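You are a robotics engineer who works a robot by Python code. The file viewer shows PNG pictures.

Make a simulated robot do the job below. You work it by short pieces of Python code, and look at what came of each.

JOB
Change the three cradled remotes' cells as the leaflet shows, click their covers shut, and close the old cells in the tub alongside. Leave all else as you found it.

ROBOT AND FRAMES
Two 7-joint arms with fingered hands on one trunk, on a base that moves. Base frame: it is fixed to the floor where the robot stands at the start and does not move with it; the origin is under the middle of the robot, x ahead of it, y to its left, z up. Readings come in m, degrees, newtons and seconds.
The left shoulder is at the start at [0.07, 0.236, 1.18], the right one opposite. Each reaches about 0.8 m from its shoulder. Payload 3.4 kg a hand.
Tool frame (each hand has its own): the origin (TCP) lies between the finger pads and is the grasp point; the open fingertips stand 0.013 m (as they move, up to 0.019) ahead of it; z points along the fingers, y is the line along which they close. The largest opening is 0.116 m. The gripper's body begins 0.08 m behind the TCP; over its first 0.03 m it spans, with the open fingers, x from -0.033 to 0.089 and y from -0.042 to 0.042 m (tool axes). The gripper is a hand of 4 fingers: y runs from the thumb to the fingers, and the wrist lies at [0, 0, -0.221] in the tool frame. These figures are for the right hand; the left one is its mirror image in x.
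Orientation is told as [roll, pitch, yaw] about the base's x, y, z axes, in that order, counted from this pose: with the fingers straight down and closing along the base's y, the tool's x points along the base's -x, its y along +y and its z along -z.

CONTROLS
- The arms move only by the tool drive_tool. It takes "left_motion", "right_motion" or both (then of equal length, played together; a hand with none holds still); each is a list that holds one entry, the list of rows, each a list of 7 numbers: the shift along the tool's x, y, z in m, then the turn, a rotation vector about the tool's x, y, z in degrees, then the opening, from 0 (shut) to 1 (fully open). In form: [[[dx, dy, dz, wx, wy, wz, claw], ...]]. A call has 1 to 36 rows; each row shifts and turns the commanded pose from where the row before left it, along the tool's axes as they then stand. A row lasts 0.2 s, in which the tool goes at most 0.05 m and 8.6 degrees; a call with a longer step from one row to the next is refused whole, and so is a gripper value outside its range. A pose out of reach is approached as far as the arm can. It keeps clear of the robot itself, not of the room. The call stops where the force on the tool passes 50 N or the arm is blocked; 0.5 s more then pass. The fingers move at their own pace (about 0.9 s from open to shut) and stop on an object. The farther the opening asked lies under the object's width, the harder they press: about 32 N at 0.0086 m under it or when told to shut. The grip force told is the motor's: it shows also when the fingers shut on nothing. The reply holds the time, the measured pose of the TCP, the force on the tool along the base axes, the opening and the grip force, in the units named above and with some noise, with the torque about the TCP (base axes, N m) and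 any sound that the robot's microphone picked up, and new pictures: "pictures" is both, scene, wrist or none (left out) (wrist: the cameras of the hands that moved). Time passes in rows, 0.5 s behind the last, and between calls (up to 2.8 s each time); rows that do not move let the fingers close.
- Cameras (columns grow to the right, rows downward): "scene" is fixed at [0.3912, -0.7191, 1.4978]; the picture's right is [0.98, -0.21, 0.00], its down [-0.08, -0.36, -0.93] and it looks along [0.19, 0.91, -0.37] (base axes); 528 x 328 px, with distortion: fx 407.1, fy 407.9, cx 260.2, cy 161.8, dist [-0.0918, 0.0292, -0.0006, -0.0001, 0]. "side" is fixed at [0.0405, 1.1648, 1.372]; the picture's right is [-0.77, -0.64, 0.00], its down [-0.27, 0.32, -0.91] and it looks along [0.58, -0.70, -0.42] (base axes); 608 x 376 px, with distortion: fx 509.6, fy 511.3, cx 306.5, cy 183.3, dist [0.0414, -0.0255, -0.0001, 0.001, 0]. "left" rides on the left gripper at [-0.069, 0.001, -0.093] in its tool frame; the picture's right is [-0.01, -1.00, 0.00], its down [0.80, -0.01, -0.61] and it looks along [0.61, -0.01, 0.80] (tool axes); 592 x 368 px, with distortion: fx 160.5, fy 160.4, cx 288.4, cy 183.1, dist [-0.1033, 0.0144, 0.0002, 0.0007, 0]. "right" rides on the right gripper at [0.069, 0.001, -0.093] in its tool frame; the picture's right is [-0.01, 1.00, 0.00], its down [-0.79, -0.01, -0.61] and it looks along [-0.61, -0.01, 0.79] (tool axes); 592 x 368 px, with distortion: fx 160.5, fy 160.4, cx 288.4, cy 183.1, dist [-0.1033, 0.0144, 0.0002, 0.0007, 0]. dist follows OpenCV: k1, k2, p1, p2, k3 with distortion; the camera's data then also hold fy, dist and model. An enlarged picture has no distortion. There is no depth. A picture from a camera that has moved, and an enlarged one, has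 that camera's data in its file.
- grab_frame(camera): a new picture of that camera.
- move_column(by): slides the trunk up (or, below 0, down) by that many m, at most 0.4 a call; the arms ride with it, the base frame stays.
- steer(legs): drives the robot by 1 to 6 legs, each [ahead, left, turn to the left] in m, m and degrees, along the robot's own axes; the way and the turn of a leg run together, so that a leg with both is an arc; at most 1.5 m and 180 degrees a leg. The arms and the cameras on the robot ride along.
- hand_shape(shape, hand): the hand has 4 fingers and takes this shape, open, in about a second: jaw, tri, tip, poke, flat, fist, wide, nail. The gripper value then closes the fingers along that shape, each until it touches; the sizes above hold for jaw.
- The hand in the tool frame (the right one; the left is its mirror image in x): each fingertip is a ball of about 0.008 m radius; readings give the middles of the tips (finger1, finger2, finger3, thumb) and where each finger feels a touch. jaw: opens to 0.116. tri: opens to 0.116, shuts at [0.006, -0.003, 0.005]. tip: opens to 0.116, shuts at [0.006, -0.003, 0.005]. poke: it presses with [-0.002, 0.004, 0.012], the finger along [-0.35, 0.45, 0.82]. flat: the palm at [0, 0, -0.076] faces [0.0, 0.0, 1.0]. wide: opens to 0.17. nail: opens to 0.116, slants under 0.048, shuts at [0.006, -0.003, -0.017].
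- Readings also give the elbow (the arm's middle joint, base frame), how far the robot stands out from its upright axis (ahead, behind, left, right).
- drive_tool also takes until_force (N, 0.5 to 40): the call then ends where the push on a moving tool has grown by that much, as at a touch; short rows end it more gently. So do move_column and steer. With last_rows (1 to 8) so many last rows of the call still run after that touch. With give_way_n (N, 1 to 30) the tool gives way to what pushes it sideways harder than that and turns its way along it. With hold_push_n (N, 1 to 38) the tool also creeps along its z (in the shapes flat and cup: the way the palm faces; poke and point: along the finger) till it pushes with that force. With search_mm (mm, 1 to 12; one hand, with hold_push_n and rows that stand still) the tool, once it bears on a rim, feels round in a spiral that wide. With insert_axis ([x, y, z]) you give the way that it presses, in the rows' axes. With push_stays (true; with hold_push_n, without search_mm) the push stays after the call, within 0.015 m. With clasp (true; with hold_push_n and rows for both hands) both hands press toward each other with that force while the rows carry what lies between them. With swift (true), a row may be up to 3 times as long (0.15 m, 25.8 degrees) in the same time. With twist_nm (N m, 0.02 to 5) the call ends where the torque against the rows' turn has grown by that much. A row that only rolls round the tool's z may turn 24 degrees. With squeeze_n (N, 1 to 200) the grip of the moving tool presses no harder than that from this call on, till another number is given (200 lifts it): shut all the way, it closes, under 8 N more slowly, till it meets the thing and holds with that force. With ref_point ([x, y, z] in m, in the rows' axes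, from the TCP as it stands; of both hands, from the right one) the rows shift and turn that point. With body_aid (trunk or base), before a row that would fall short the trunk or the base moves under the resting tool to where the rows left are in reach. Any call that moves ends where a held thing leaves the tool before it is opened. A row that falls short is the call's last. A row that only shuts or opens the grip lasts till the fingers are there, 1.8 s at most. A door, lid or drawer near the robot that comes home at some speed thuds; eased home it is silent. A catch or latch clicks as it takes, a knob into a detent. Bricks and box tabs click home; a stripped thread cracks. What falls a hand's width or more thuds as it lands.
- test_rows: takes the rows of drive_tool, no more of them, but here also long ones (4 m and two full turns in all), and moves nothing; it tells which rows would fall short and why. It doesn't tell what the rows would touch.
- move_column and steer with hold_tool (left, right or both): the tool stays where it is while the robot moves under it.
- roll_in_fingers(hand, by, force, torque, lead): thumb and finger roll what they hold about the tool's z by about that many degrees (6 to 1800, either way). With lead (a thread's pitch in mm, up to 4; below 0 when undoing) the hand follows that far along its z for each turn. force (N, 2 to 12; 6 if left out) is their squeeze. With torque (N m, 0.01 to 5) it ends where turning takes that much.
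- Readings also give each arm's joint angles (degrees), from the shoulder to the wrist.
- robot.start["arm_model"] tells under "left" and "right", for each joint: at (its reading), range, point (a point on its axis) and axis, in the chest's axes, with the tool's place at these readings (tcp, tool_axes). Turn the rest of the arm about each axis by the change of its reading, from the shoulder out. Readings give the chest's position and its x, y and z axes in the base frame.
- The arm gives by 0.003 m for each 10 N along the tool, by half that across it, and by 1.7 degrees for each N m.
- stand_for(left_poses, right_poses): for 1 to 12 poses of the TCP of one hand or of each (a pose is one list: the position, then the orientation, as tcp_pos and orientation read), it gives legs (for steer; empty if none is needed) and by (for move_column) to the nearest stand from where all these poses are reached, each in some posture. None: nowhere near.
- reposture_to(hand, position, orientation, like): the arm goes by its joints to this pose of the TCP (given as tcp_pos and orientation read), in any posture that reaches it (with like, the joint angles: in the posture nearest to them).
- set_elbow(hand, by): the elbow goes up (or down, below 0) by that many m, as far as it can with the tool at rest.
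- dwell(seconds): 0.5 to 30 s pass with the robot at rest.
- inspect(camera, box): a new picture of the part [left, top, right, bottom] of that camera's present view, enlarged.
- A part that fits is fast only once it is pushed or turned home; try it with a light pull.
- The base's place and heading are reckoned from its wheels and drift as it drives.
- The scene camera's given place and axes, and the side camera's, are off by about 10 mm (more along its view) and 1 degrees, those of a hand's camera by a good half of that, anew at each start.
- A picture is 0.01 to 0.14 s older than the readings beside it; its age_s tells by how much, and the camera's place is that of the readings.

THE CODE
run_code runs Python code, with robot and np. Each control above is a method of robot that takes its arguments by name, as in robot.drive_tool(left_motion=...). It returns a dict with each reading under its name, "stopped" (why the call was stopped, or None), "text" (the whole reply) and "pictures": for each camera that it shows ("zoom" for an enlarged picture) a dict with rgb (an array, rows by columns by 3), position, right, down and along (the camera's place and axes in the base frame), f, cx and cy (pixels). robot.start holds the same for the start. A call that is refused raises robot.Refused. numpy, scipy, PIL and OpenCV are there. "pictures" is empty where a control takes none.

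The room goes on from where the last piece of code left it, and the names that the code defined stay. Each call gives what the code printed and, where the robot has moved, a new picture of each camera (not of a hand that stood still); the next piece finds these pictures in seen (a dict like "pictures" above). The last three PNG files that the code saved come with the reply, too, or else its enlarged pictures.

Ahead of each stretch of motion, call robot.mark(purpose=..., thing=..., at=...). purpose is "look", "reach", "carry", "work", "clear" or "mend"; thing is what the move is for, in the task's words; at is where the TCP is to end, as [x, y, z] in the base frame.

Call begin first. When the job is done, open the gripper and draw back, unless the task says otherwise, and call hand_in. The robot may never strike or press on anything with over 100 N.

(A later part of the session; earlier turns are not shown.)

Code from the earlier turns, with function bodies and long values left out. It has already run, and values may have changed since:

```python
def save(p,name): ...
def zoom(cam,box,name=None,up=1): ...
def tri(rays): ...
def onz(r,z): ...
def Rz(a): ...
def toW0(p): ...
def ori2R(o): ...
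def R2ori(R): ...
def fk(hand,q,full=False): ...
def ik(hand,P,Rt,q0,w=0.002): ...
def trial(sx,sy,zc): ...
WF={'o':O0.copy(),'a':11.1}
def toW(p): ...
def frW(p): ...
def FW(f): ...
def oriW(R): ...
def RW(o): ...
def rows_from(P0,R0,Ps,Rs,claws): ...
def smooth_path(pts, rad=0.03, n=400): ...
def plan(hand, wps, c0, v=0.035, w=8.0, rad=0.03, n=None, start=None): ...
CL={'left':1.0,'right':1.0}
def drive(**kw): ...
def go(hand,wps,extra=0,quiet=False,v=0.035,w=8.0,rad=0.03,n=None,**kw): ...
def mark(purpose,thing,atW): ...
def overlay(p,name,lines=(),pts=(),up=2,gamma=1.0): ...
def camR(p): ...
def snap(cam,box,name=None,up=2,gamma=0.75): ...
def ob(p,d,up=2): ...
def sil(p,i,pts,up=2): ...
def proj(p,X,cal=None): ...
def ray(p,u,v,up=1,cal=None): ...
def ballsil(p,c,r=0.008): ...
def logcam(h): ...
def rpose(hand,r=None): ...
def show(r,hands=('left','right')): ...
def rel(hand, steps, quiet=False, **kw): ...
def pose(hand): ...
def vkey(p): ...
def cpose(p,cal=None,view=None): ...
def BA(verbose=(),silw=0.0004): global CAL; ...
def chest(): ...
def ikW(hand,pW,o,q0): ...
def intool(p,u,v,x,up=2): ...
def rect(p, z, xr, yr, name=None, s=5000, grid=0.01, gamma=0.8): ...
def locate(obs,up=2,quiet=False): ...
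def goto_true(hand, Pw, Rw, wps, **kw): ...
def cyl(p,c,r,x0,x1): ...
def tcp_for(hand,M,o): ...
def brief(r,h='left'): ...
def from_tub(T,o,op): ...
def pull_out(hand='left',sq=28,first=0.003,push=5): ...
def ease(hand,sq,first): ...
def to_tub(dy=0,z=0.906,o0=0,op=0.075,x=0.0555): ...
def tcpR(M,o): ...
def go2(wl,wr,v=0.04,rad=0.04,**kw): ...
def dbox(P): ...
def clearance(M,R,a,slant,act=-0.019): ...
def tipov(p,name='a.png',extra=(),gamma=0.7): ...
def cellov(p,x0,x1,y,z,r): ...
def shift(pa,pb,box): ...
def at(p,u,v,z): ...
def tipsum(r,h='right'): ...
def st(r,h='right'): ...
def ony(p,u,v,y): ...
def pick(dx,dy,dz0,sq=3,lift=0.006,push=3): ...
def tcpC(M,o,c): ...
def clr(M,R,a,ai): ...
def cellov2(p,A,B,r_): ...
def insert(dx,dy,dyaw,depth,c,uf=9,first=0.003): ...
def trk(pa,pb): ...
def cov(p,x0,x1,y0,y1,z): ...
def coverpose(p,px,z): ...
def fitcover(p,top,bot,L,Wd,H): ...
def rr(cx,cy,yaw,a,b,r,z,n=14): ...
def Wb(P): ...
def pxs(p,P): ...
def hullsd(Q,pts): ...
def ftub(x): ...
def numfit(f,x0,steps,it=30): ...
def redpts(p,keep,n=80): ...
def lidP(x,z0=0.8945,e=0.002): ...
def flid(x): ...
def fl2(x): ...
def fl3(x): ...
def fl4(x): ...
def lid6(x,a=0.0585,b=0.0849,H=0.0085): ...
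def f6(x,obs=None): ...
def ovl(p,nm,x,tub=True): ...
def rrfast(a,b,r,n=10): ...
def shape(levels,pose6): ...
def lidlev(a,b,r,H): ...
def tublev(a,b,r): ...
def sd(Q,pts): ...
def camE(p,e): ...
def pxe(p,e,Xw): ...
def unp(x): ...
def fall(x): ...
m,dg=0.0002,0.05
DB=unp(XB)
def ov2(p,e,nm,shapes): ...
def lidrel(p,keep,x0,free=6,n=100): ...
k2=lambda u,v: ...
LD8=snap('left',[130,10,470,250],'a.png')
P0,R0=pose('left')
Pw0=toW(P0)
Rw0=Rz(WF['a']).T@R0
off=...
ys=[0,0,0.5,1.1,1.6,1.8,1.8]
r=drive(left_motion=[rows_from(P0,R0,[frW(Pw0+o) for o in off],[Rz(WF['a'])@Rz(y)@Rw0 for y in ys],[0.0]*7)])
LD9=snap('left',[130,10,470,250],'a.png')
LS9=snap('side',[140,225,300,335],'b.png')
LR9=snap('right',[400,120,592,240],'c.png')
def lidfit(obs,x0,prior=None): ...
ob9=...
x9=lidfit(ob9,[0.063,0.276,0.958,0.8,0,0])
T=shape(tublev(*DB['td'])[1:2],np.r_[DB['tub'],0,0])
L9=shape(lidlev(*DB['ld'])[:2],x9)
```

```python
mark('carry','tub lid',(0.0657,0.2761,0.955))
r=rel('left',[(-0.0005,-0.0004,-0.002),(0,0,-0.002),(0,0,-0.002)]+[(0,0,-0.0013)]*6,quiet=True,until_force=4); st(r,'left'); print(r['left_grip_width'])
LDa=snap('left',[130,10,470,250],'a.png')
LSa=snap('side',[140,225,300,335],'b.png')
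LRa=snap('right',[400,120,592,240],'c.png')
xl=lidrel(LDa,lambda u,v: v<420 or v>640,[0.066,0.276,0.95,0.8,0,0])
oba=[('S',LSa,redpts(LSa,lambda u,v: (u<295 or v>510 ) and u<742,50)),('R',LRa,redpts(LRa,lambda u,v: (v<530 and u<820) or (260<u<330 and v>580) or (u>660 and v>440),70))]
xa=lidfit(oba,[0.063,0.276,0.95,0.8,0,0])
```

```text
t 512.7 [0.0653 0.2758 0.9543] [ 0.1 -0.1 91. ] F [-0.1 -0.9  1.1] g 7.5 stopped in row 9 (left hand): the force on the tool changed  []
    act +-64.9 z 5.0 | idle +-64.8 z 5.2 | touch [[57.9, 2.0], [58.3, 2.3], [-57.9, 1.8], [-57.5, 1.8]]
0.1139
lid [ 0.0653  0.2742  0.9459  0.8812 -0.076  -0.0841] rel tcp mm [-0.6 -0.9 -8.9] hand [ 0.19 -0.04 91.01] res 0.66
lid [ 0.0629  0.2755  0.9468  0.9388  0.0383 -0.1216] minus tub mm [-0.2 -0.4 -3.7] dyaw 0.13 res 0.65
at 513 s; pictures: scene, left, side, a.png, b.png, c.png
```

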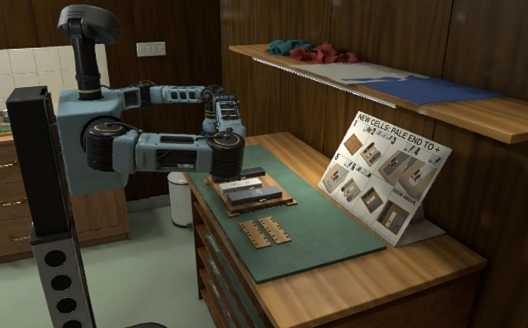

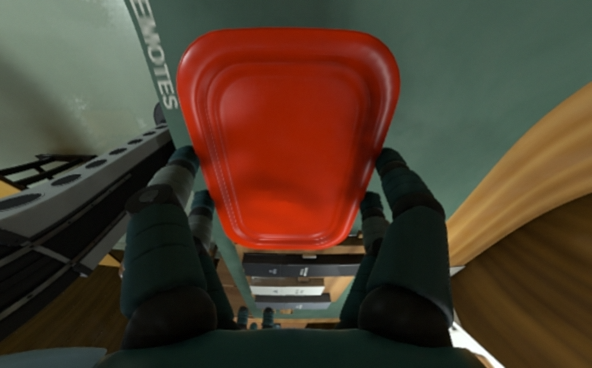

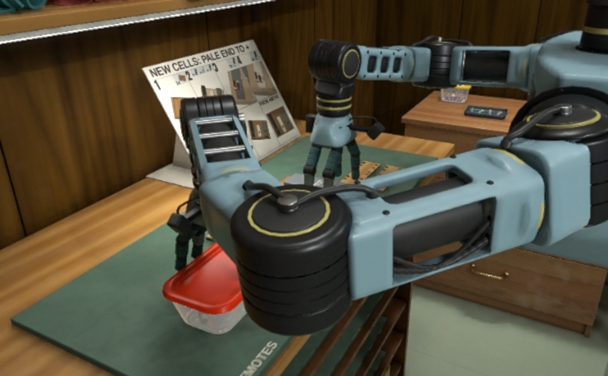

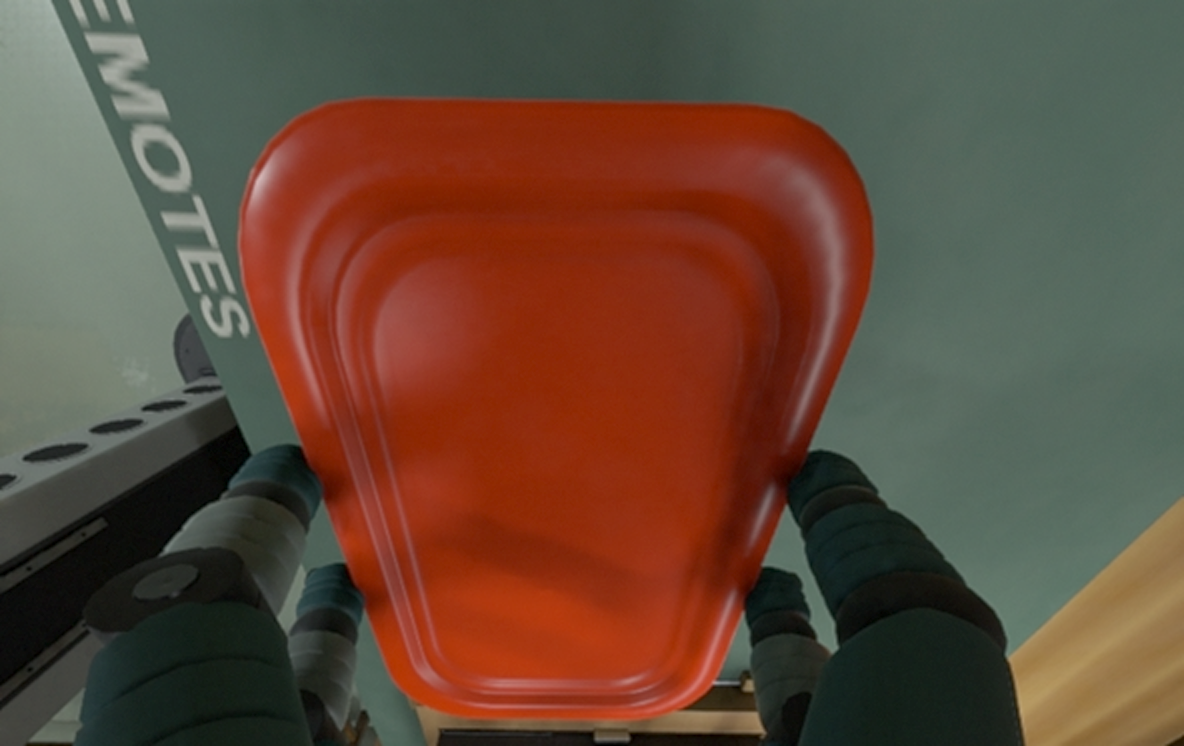

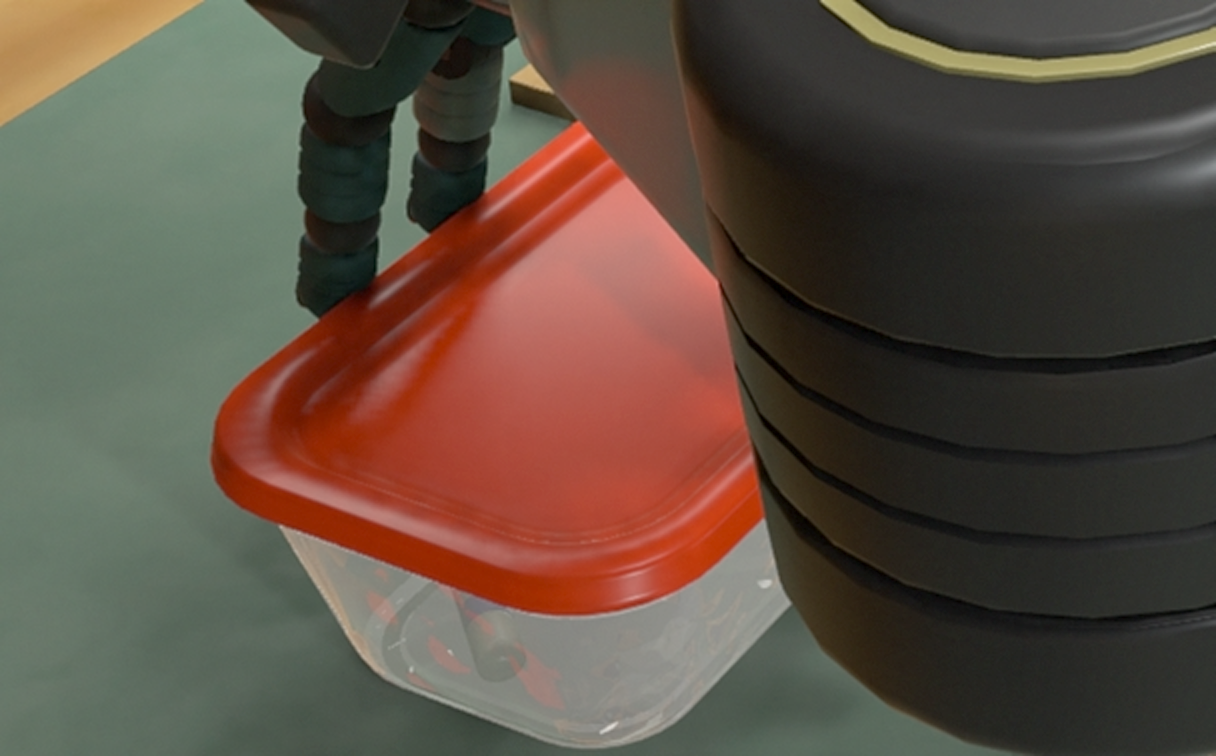

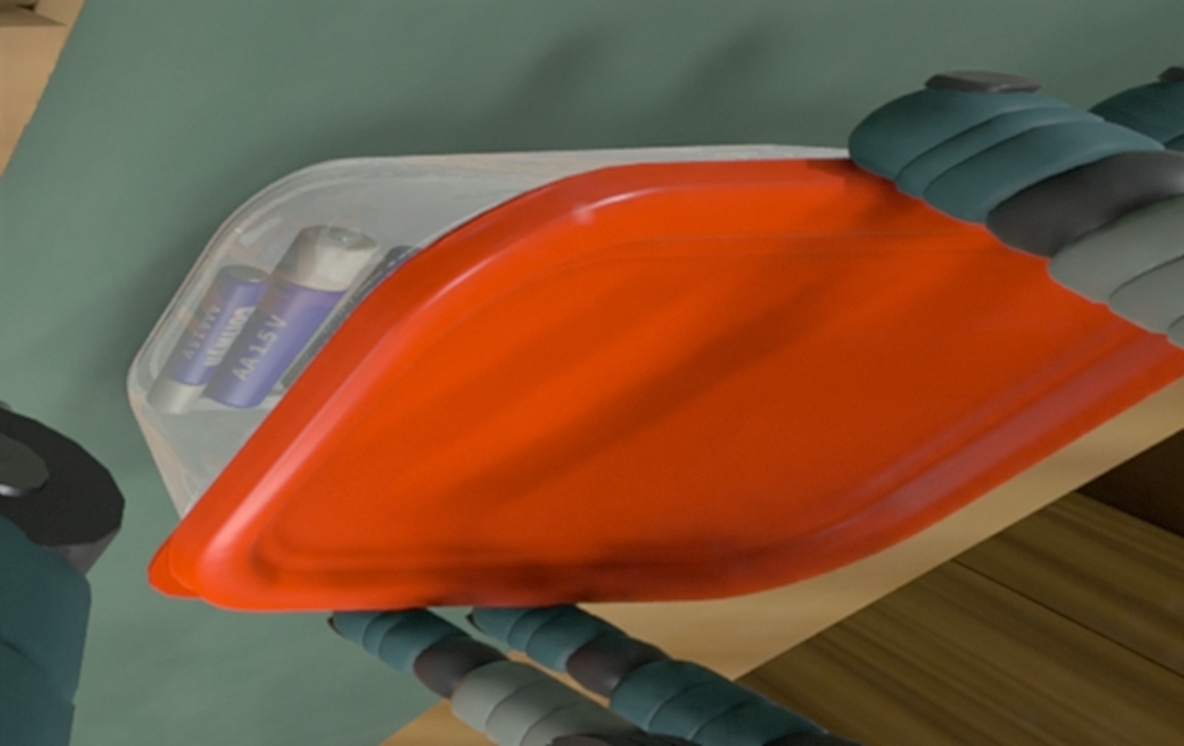

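```python
mark('work','tub lid',(0.0653,0.2752,0.964))
r=rel('left',[(0,0,0,0.77),(0,0,0.002,0.77),(0,0,0.009,0.77),(0,-0.0005,0.009,0.7),(0,0,0,0.51),(0,0,0,0.51),(0,0,-0.003,0.51)],quiet=True); st(r,'left'); print(r['left_grip_width'])
LSb=snap('side',[140,225,300,335],'b.png')
LDb=snap('left',[130,10,470,250],'a.png')
xl=lidrel(LDb,lambda u,v: v<400 or v>660,[0.066,0.276,0.95,0.8,0,0])
```

```text
t 516.2 [0.0647 0.2756 0.9709] [ 0.2 -0.1 90.9] F [ 0.1 -0.2  0.2] g 0.1  ['heard: snap']
    act +-51.2 z 4.3 | idle +-51.8 z 4.6 | touch [None, None, None, None]
0.0887
lid [ 0.065   0.2751  0.9456  0.7869 -0.2934 -0.2522] rel tcp mm [ -0.7  -0.5 -25.2] hand [ 0.27 -0.02 90.98] res 0.62
at 516 s; pictures: scene, left, side, b.png, a.png
```

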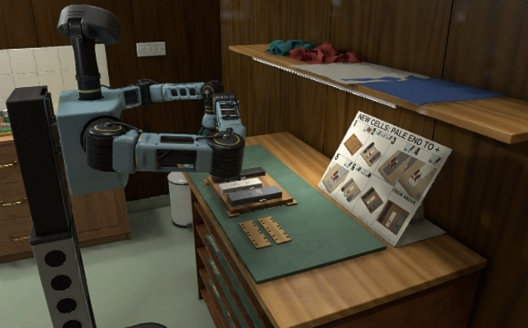

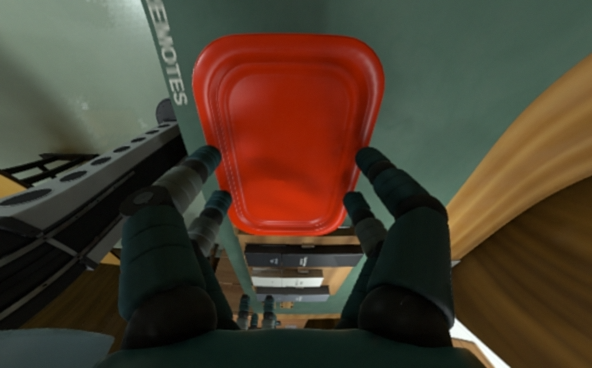

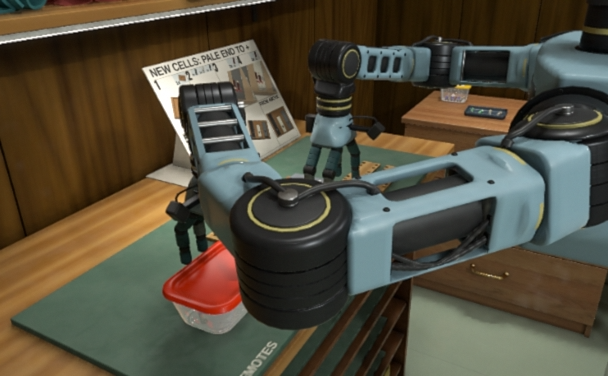

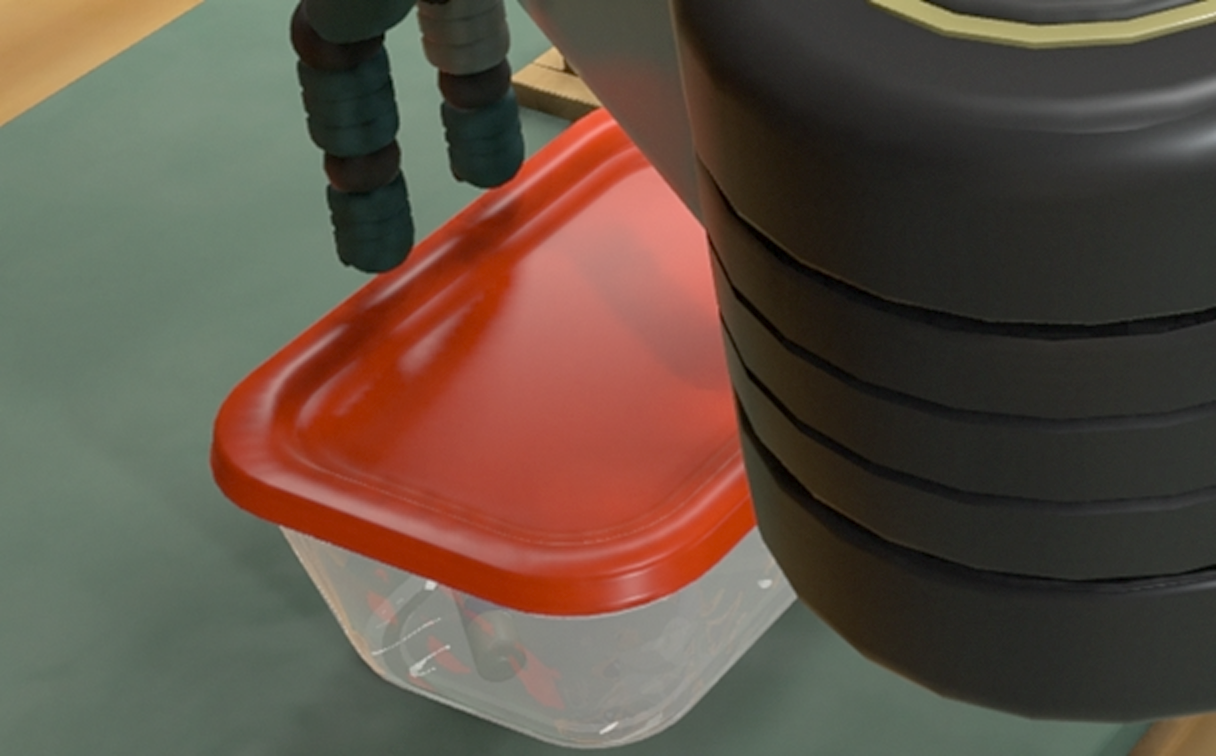

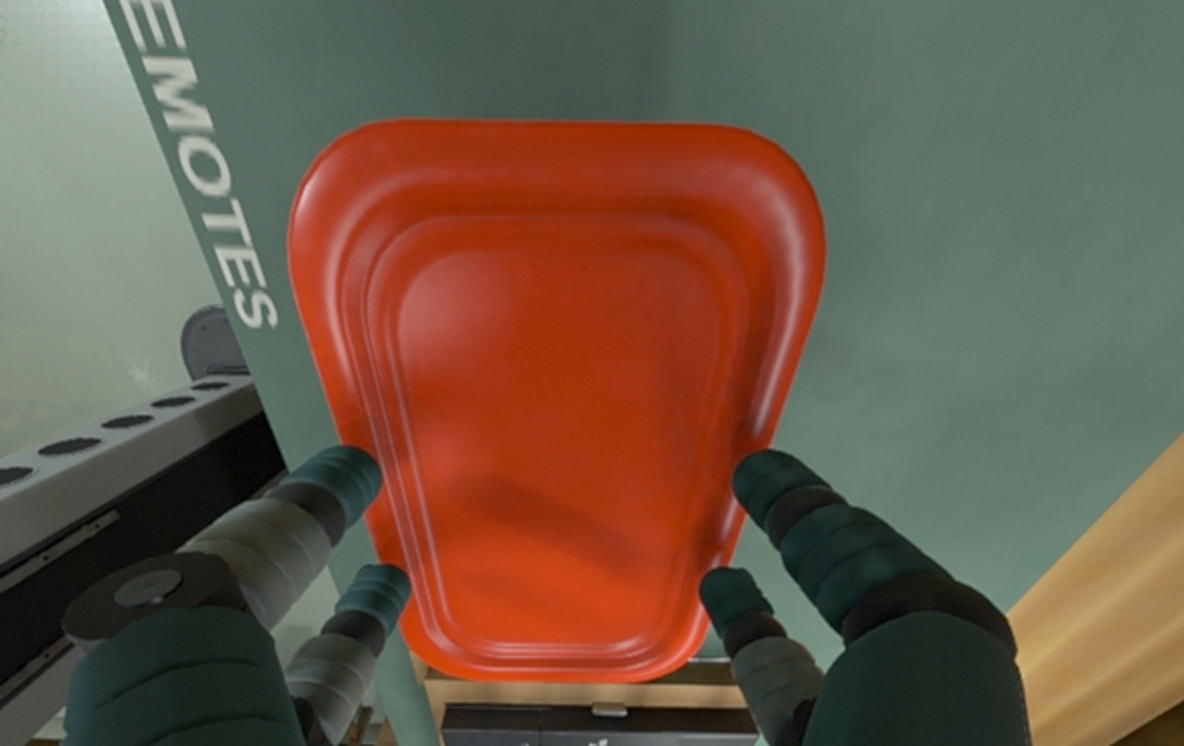

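```python
r=rel('left',[(0,0,-0.0025)]*2+[(0,0,-0.002)]*7,quiet=True,until_force=25); st(r,'left'); print(r['left_grip_width'],r['left_torque'])
LSc=snap('side',[140,225,300,335],'b.png')
LDc=snap('left',[130,10,470,250],'a.png')
LRc=snap('right',[400,120,592,240],'c.png')
obc=[('S',LSc,redpts(LSc,lambda u,v: (u<295 or v>510 ) and u<742,50)),('R',LRc,redpts(LRc,lambda u,v: (v<530 and u<820) or (260<u<330 and v>580) or (u>760 and v>440),70))]
xc=lidfit(obc,[0.063,0.276,0.947,0.8,0,0])
```

```text
t 518.8 [0.065 0.276 0.966] [-0.2 -0.2 91. ] F [0.1 0.1 4.1] g 0.2 stopped in row 9 (left hand): the force on the tool changed  []
    act +-52.2 z 4.7 | idle +-51.8 z 4.5 | touch [None, [56.3, 11.6], None, [-54.1, 13.3]]
0.0889 [-0.08, 0.14, 0.05]
lid [ 0.0626  0.2758  0.9469  0.8432  0.0933 -0.2313] minus tub mm [-0.5 -0.2 -3.6] dyaw 0.04 res 0.59
at 519 s; pictures: scene, left, side, b.png, a.png, c.png
```

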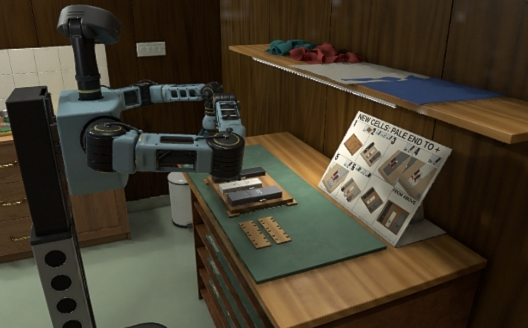

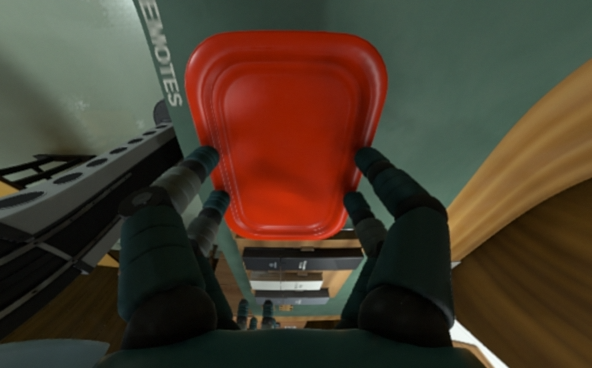

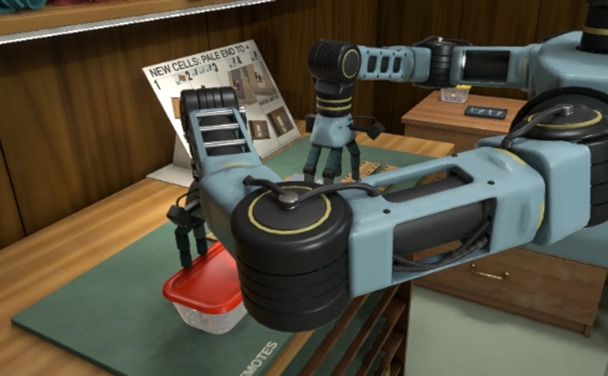

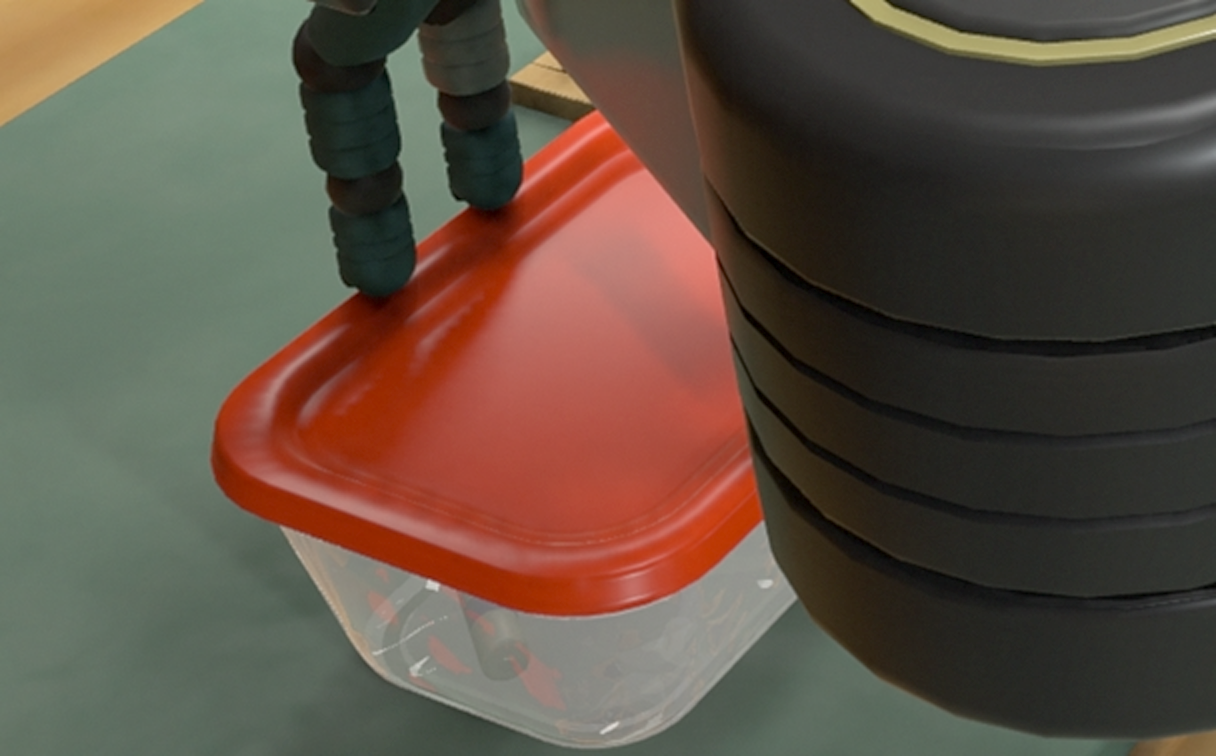

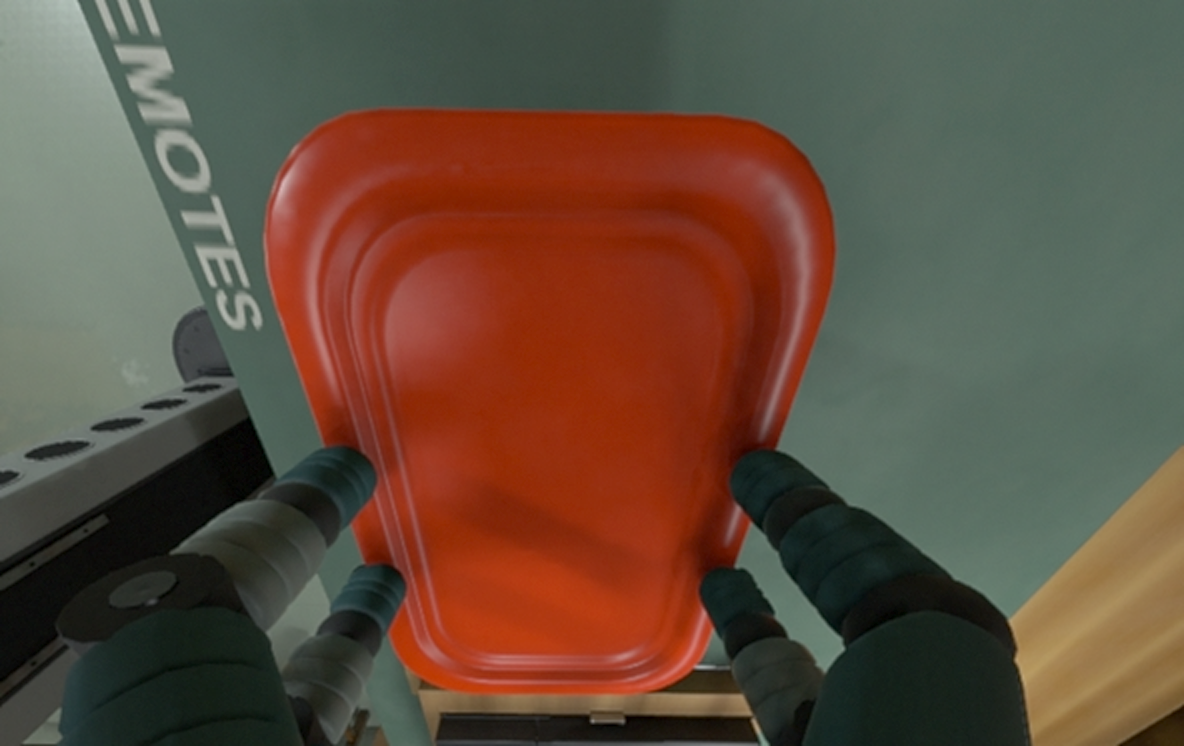

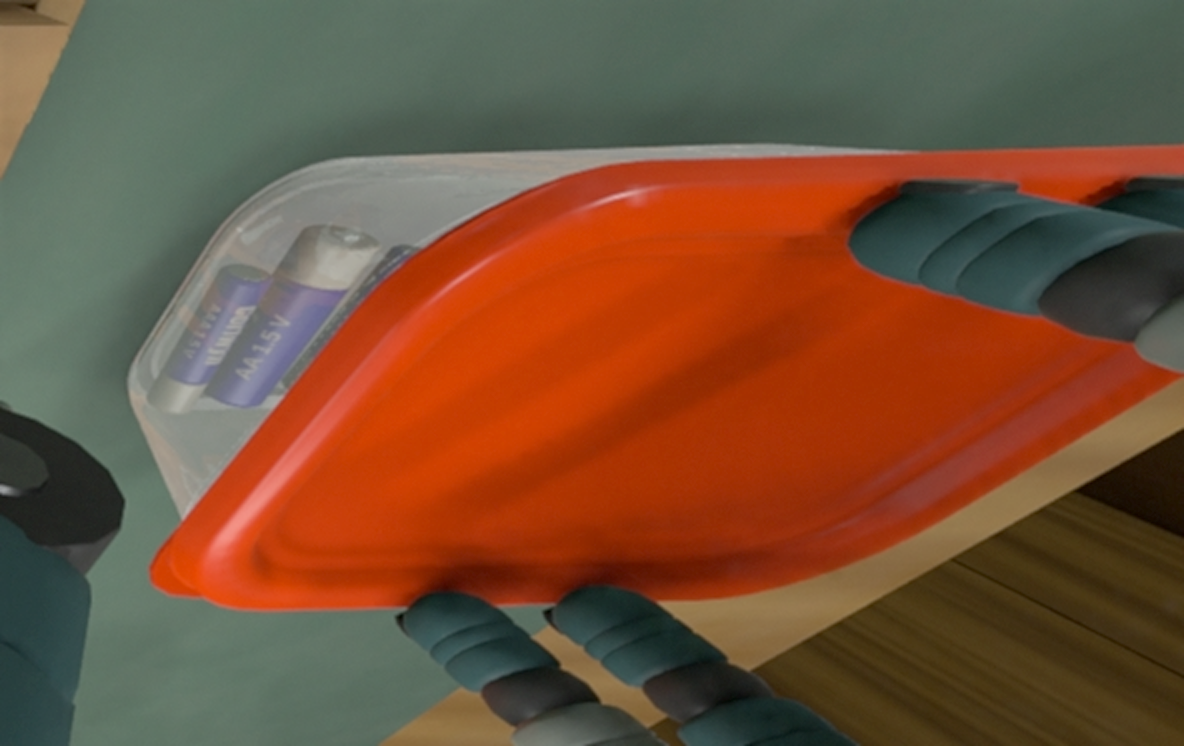

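```python
mark('work','tub lid',(0.0652,0.2758,0.957))
r=rel('left',[(0,0,0.004,0.51),(0,0,0.002,0.76),(0,0,0,0.76),(0,0,0,0.76),(0,0,-0.007,0.76),(0,0,-0.007,0.76),(0,0,-0.004,0.76),(0,0,0,0.76)],quiet=True,squeeze_n=9); st(r,'left'); print(r['left_grip_width'])
r=rel('left',[(0,0,0,0.0)],quiet=True,squeeze_n=9); st(r,'left'); print(r['left_grip_width'])
LSd=snap('side',[150,265,250,340],'b.png')
LRd=snap('right',[400,120,592,240],'c.png')
```

```text
t 520.7 [0.0651 0.2763 0.9513] [-0.2 -0.1 91. ] F [-0.8 -0.4  0. ] g 0.1  []
    act +-71.8 z 1.2 | idle +-73.3 z 1.7 | touch [None, None, None, None]
0.1294
t 522.0 [0.065  0.2755 0.9518] [-0.2 -0.1 90.9] F [-1.4  0.3  2.9] g 9.3  []
    act +-65.2 z 5.2 | idle +-64.6 z 5.0 | touch [[58.5, -0.2], [58.6, -0.8], [-58.3, -0.4], [-58.2, 0.3]]
0.1141
at 522 s; pictures: scene, left, side, b.png, c.png
```

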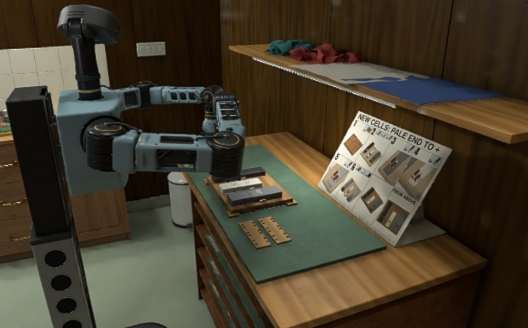

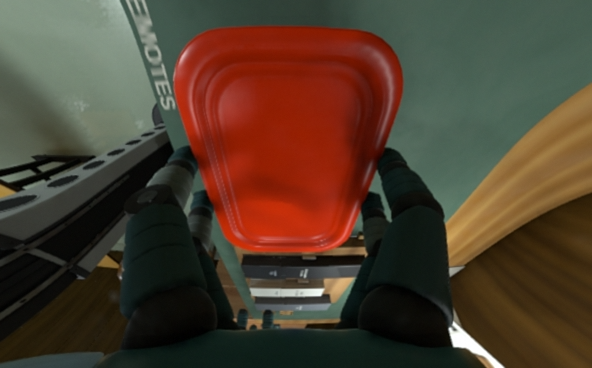

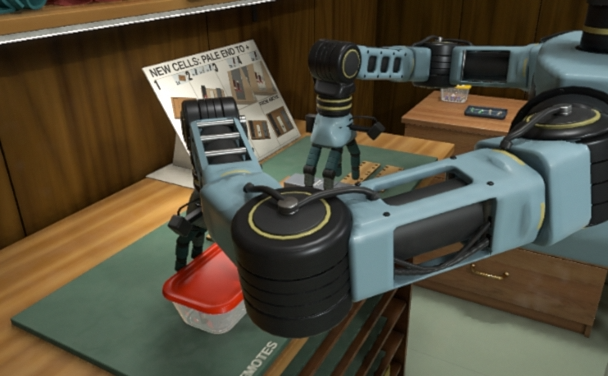

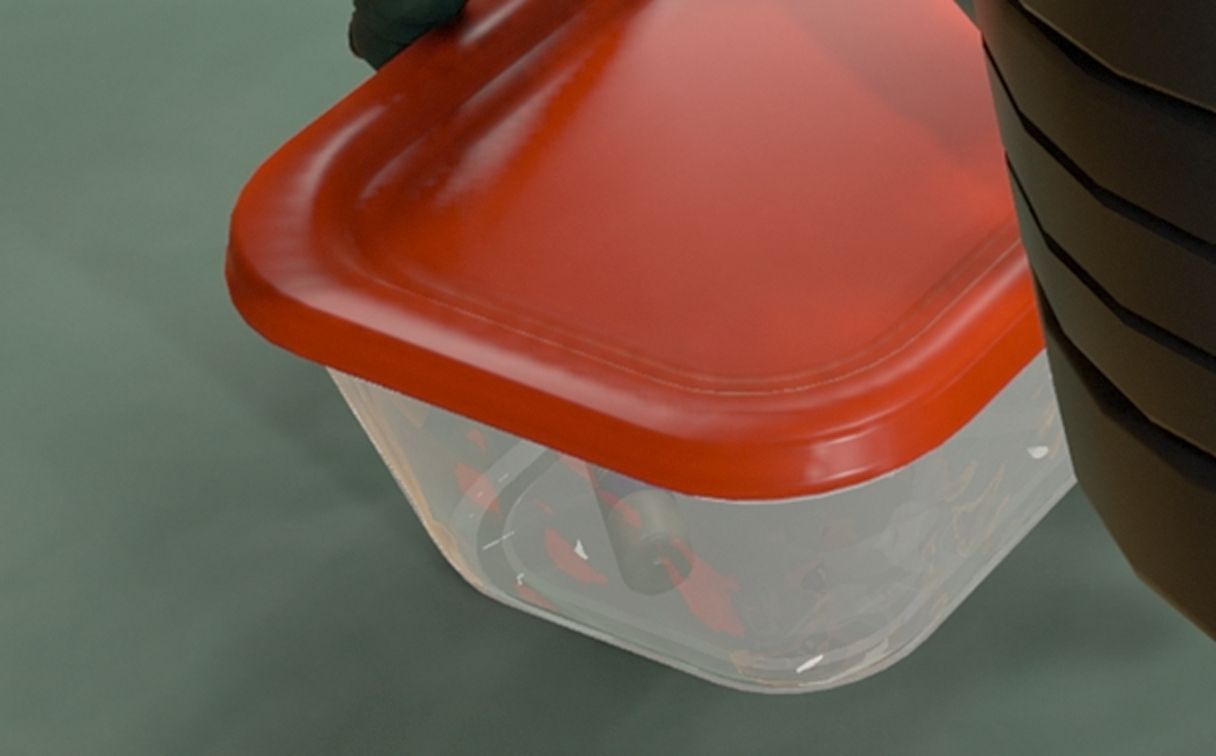

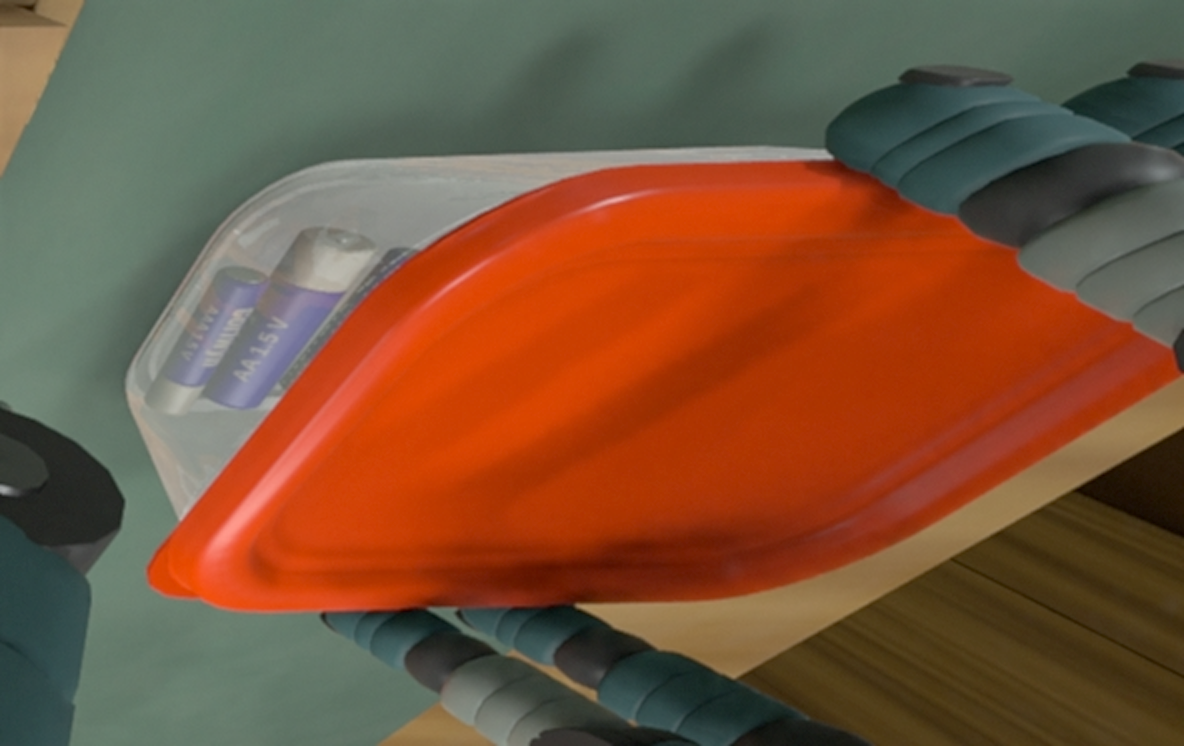

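```python
r=rel('left',[(0,0,0.002),(0,0,0.0025),(0,0,0),(0,0,0)],quiet=True); st(r,'left'); print(r['left_grip_width'],r.get('left_mean force'))
LSe=snap('side',[150,265,250,340],'b.png')
LRe=snap('right',[400,120,592,240],'c.png')
```

```text
t 522.9 [0.0655 0.2745 0.9547] [-0.2 -0.2 90.9] F [-0.2  0.5 -0.3] g 8.9  []
    act +-65.2 z 5.2 | idle +-64.6 z 5.0 | touch [[58.0, -0.1], [57.2, -0.6], [-58.0, 0.4], [-57.5, 0.8]]
0.114 [-0.29, 0.18, -1.25]
at 523 s; pictures: scene, left, side, b.png, c.png
```

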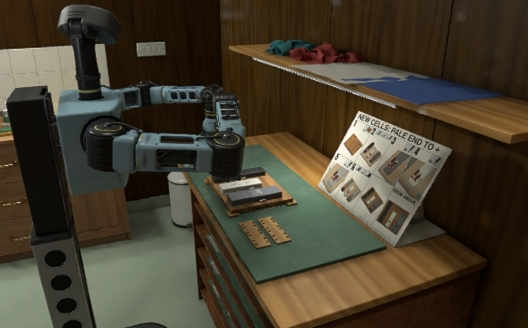

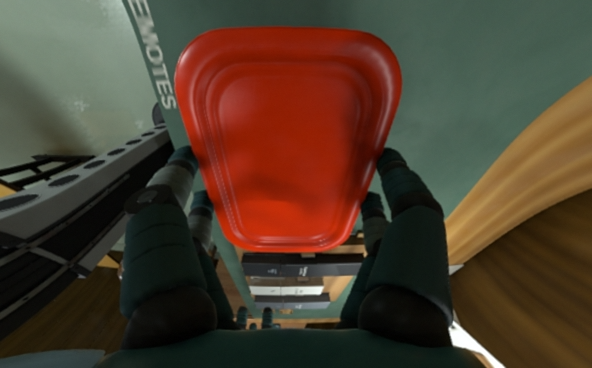

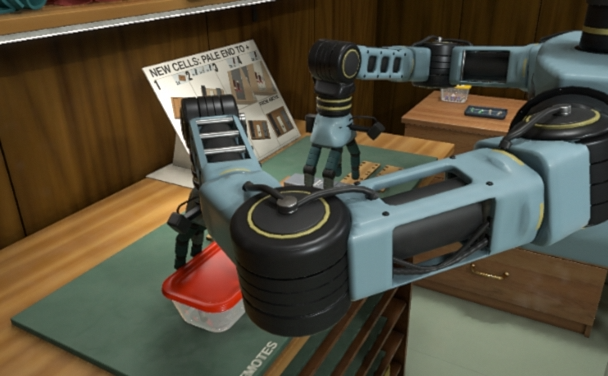

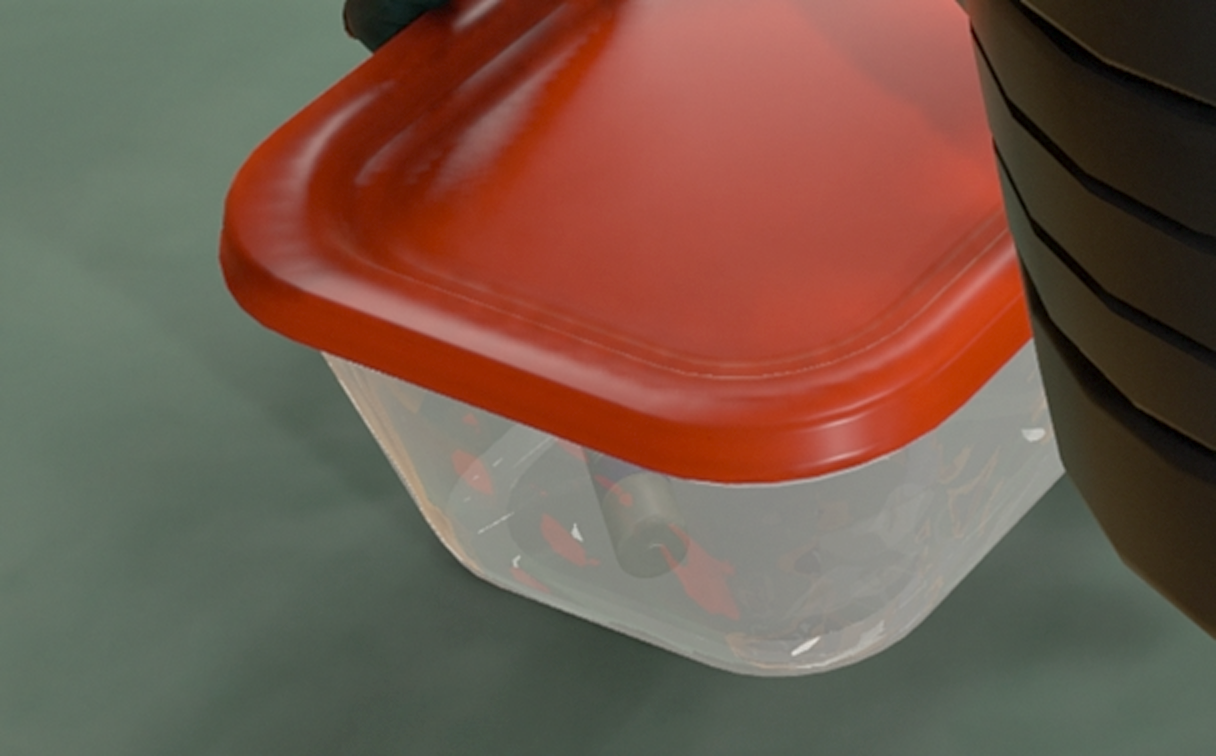

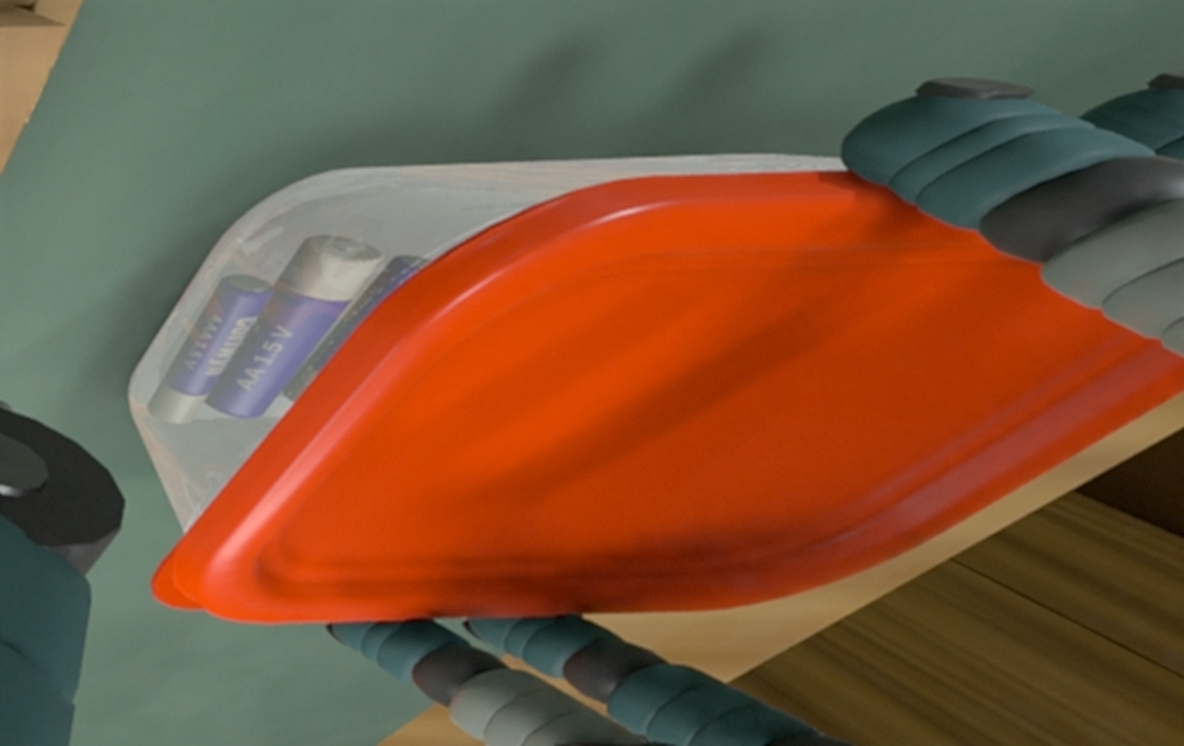

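```python
mark('carry','tub with old cells',(0.0652,0.275,0.9515))
r=rel('left',[(0,0,-0.002),(0,0,-0.0018),(0,0,0)],quiet=True); st(r,'left')
mark('clear','tub lid',(-0.02,0.29,1.04))
r=rel('left',[(0,0,0,0.82),(0,0,0.002,0.82),(0,0,0.012,0.82),(0,0,0.018,0.85)],quiet=True); st(r,'left')
wl=[((0.055,0.278,1.015),91,0.9),((-0.02,0.29,1.04),91,1.0)]; wr=[((0.012,-0.004,1.015),0,1.0),((-0.03,-0.03,1.04),0,1.0)]
rl,_=plan('left',wl,CL['left'],n=6); rr_,_=plan('right',wr,CL['right'],n=6)
t=robot.test_rows(left_motion=[rl],right_motion=[rr_]); print(t['text'][:200])
if t['text'].startswith('every row is in reach'):
    r=drive(left_motion=[rl],right_motion=[rr_]); st(r,'left'); st(r,'right')
FL=snap('left',[190,60,440,280],'a.png')
FR=snap('right',[190,110,420,250],'b.png')
FS=snap('side',[130,190,340,345],'c.png')
```

```text
t 523.8 [0.0644 0.2745 0.9527] [-0.3 -0.1 91. ] F [0.4 0.2 0. ] g 9.2  []
    act +-65.2 z 5.2 | idle +-64.6 z 5.0 | touch [[58.4, 0.2], [58.4, 0.5], [-58.3, 0.0], [-57.4, 0.0]]
t 526.1 [0.0654 0.2757 0.9848] [-0.3 -0.2 90.9] F [-0.2 -0.4 -0.2] g 0.0  []
    act +-80.2 z -3.4 | idle +-80.0 z -4.3 | touch [None, None, None, None]
every row is in reach
left fingertips at the last pose, as now bent (base frame): [[0.359, 0.754, 1.044], [0.367, 0.717, 1.044], [0.523, 0.75, 1.043], [0.515, 0.787, 1.043]]
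right fingertips at the la
t 527.8 [-0.0199  0.2896  1.0398] [ 0.2  0.2 91. ] F [-0.5 -0.4 -0.3] g 0.1  []
    act +-92.3 z -11.4 | idle +-93.5 z -13.2 | touch [None, None, None, None]
t 527.8 [-0.0293 -0.0311  1.0406] [ 0.2 -0.1 -0.2] F [ 0.3 -0.6 -0.2] g 0.2  []
    act +-66.4 z 5.2 | idle +-66.4 z 5.2 | touch [None, None, None, None]
at 528 s; pictures: scene, right, left, side, a.png, b.png, c.png
```

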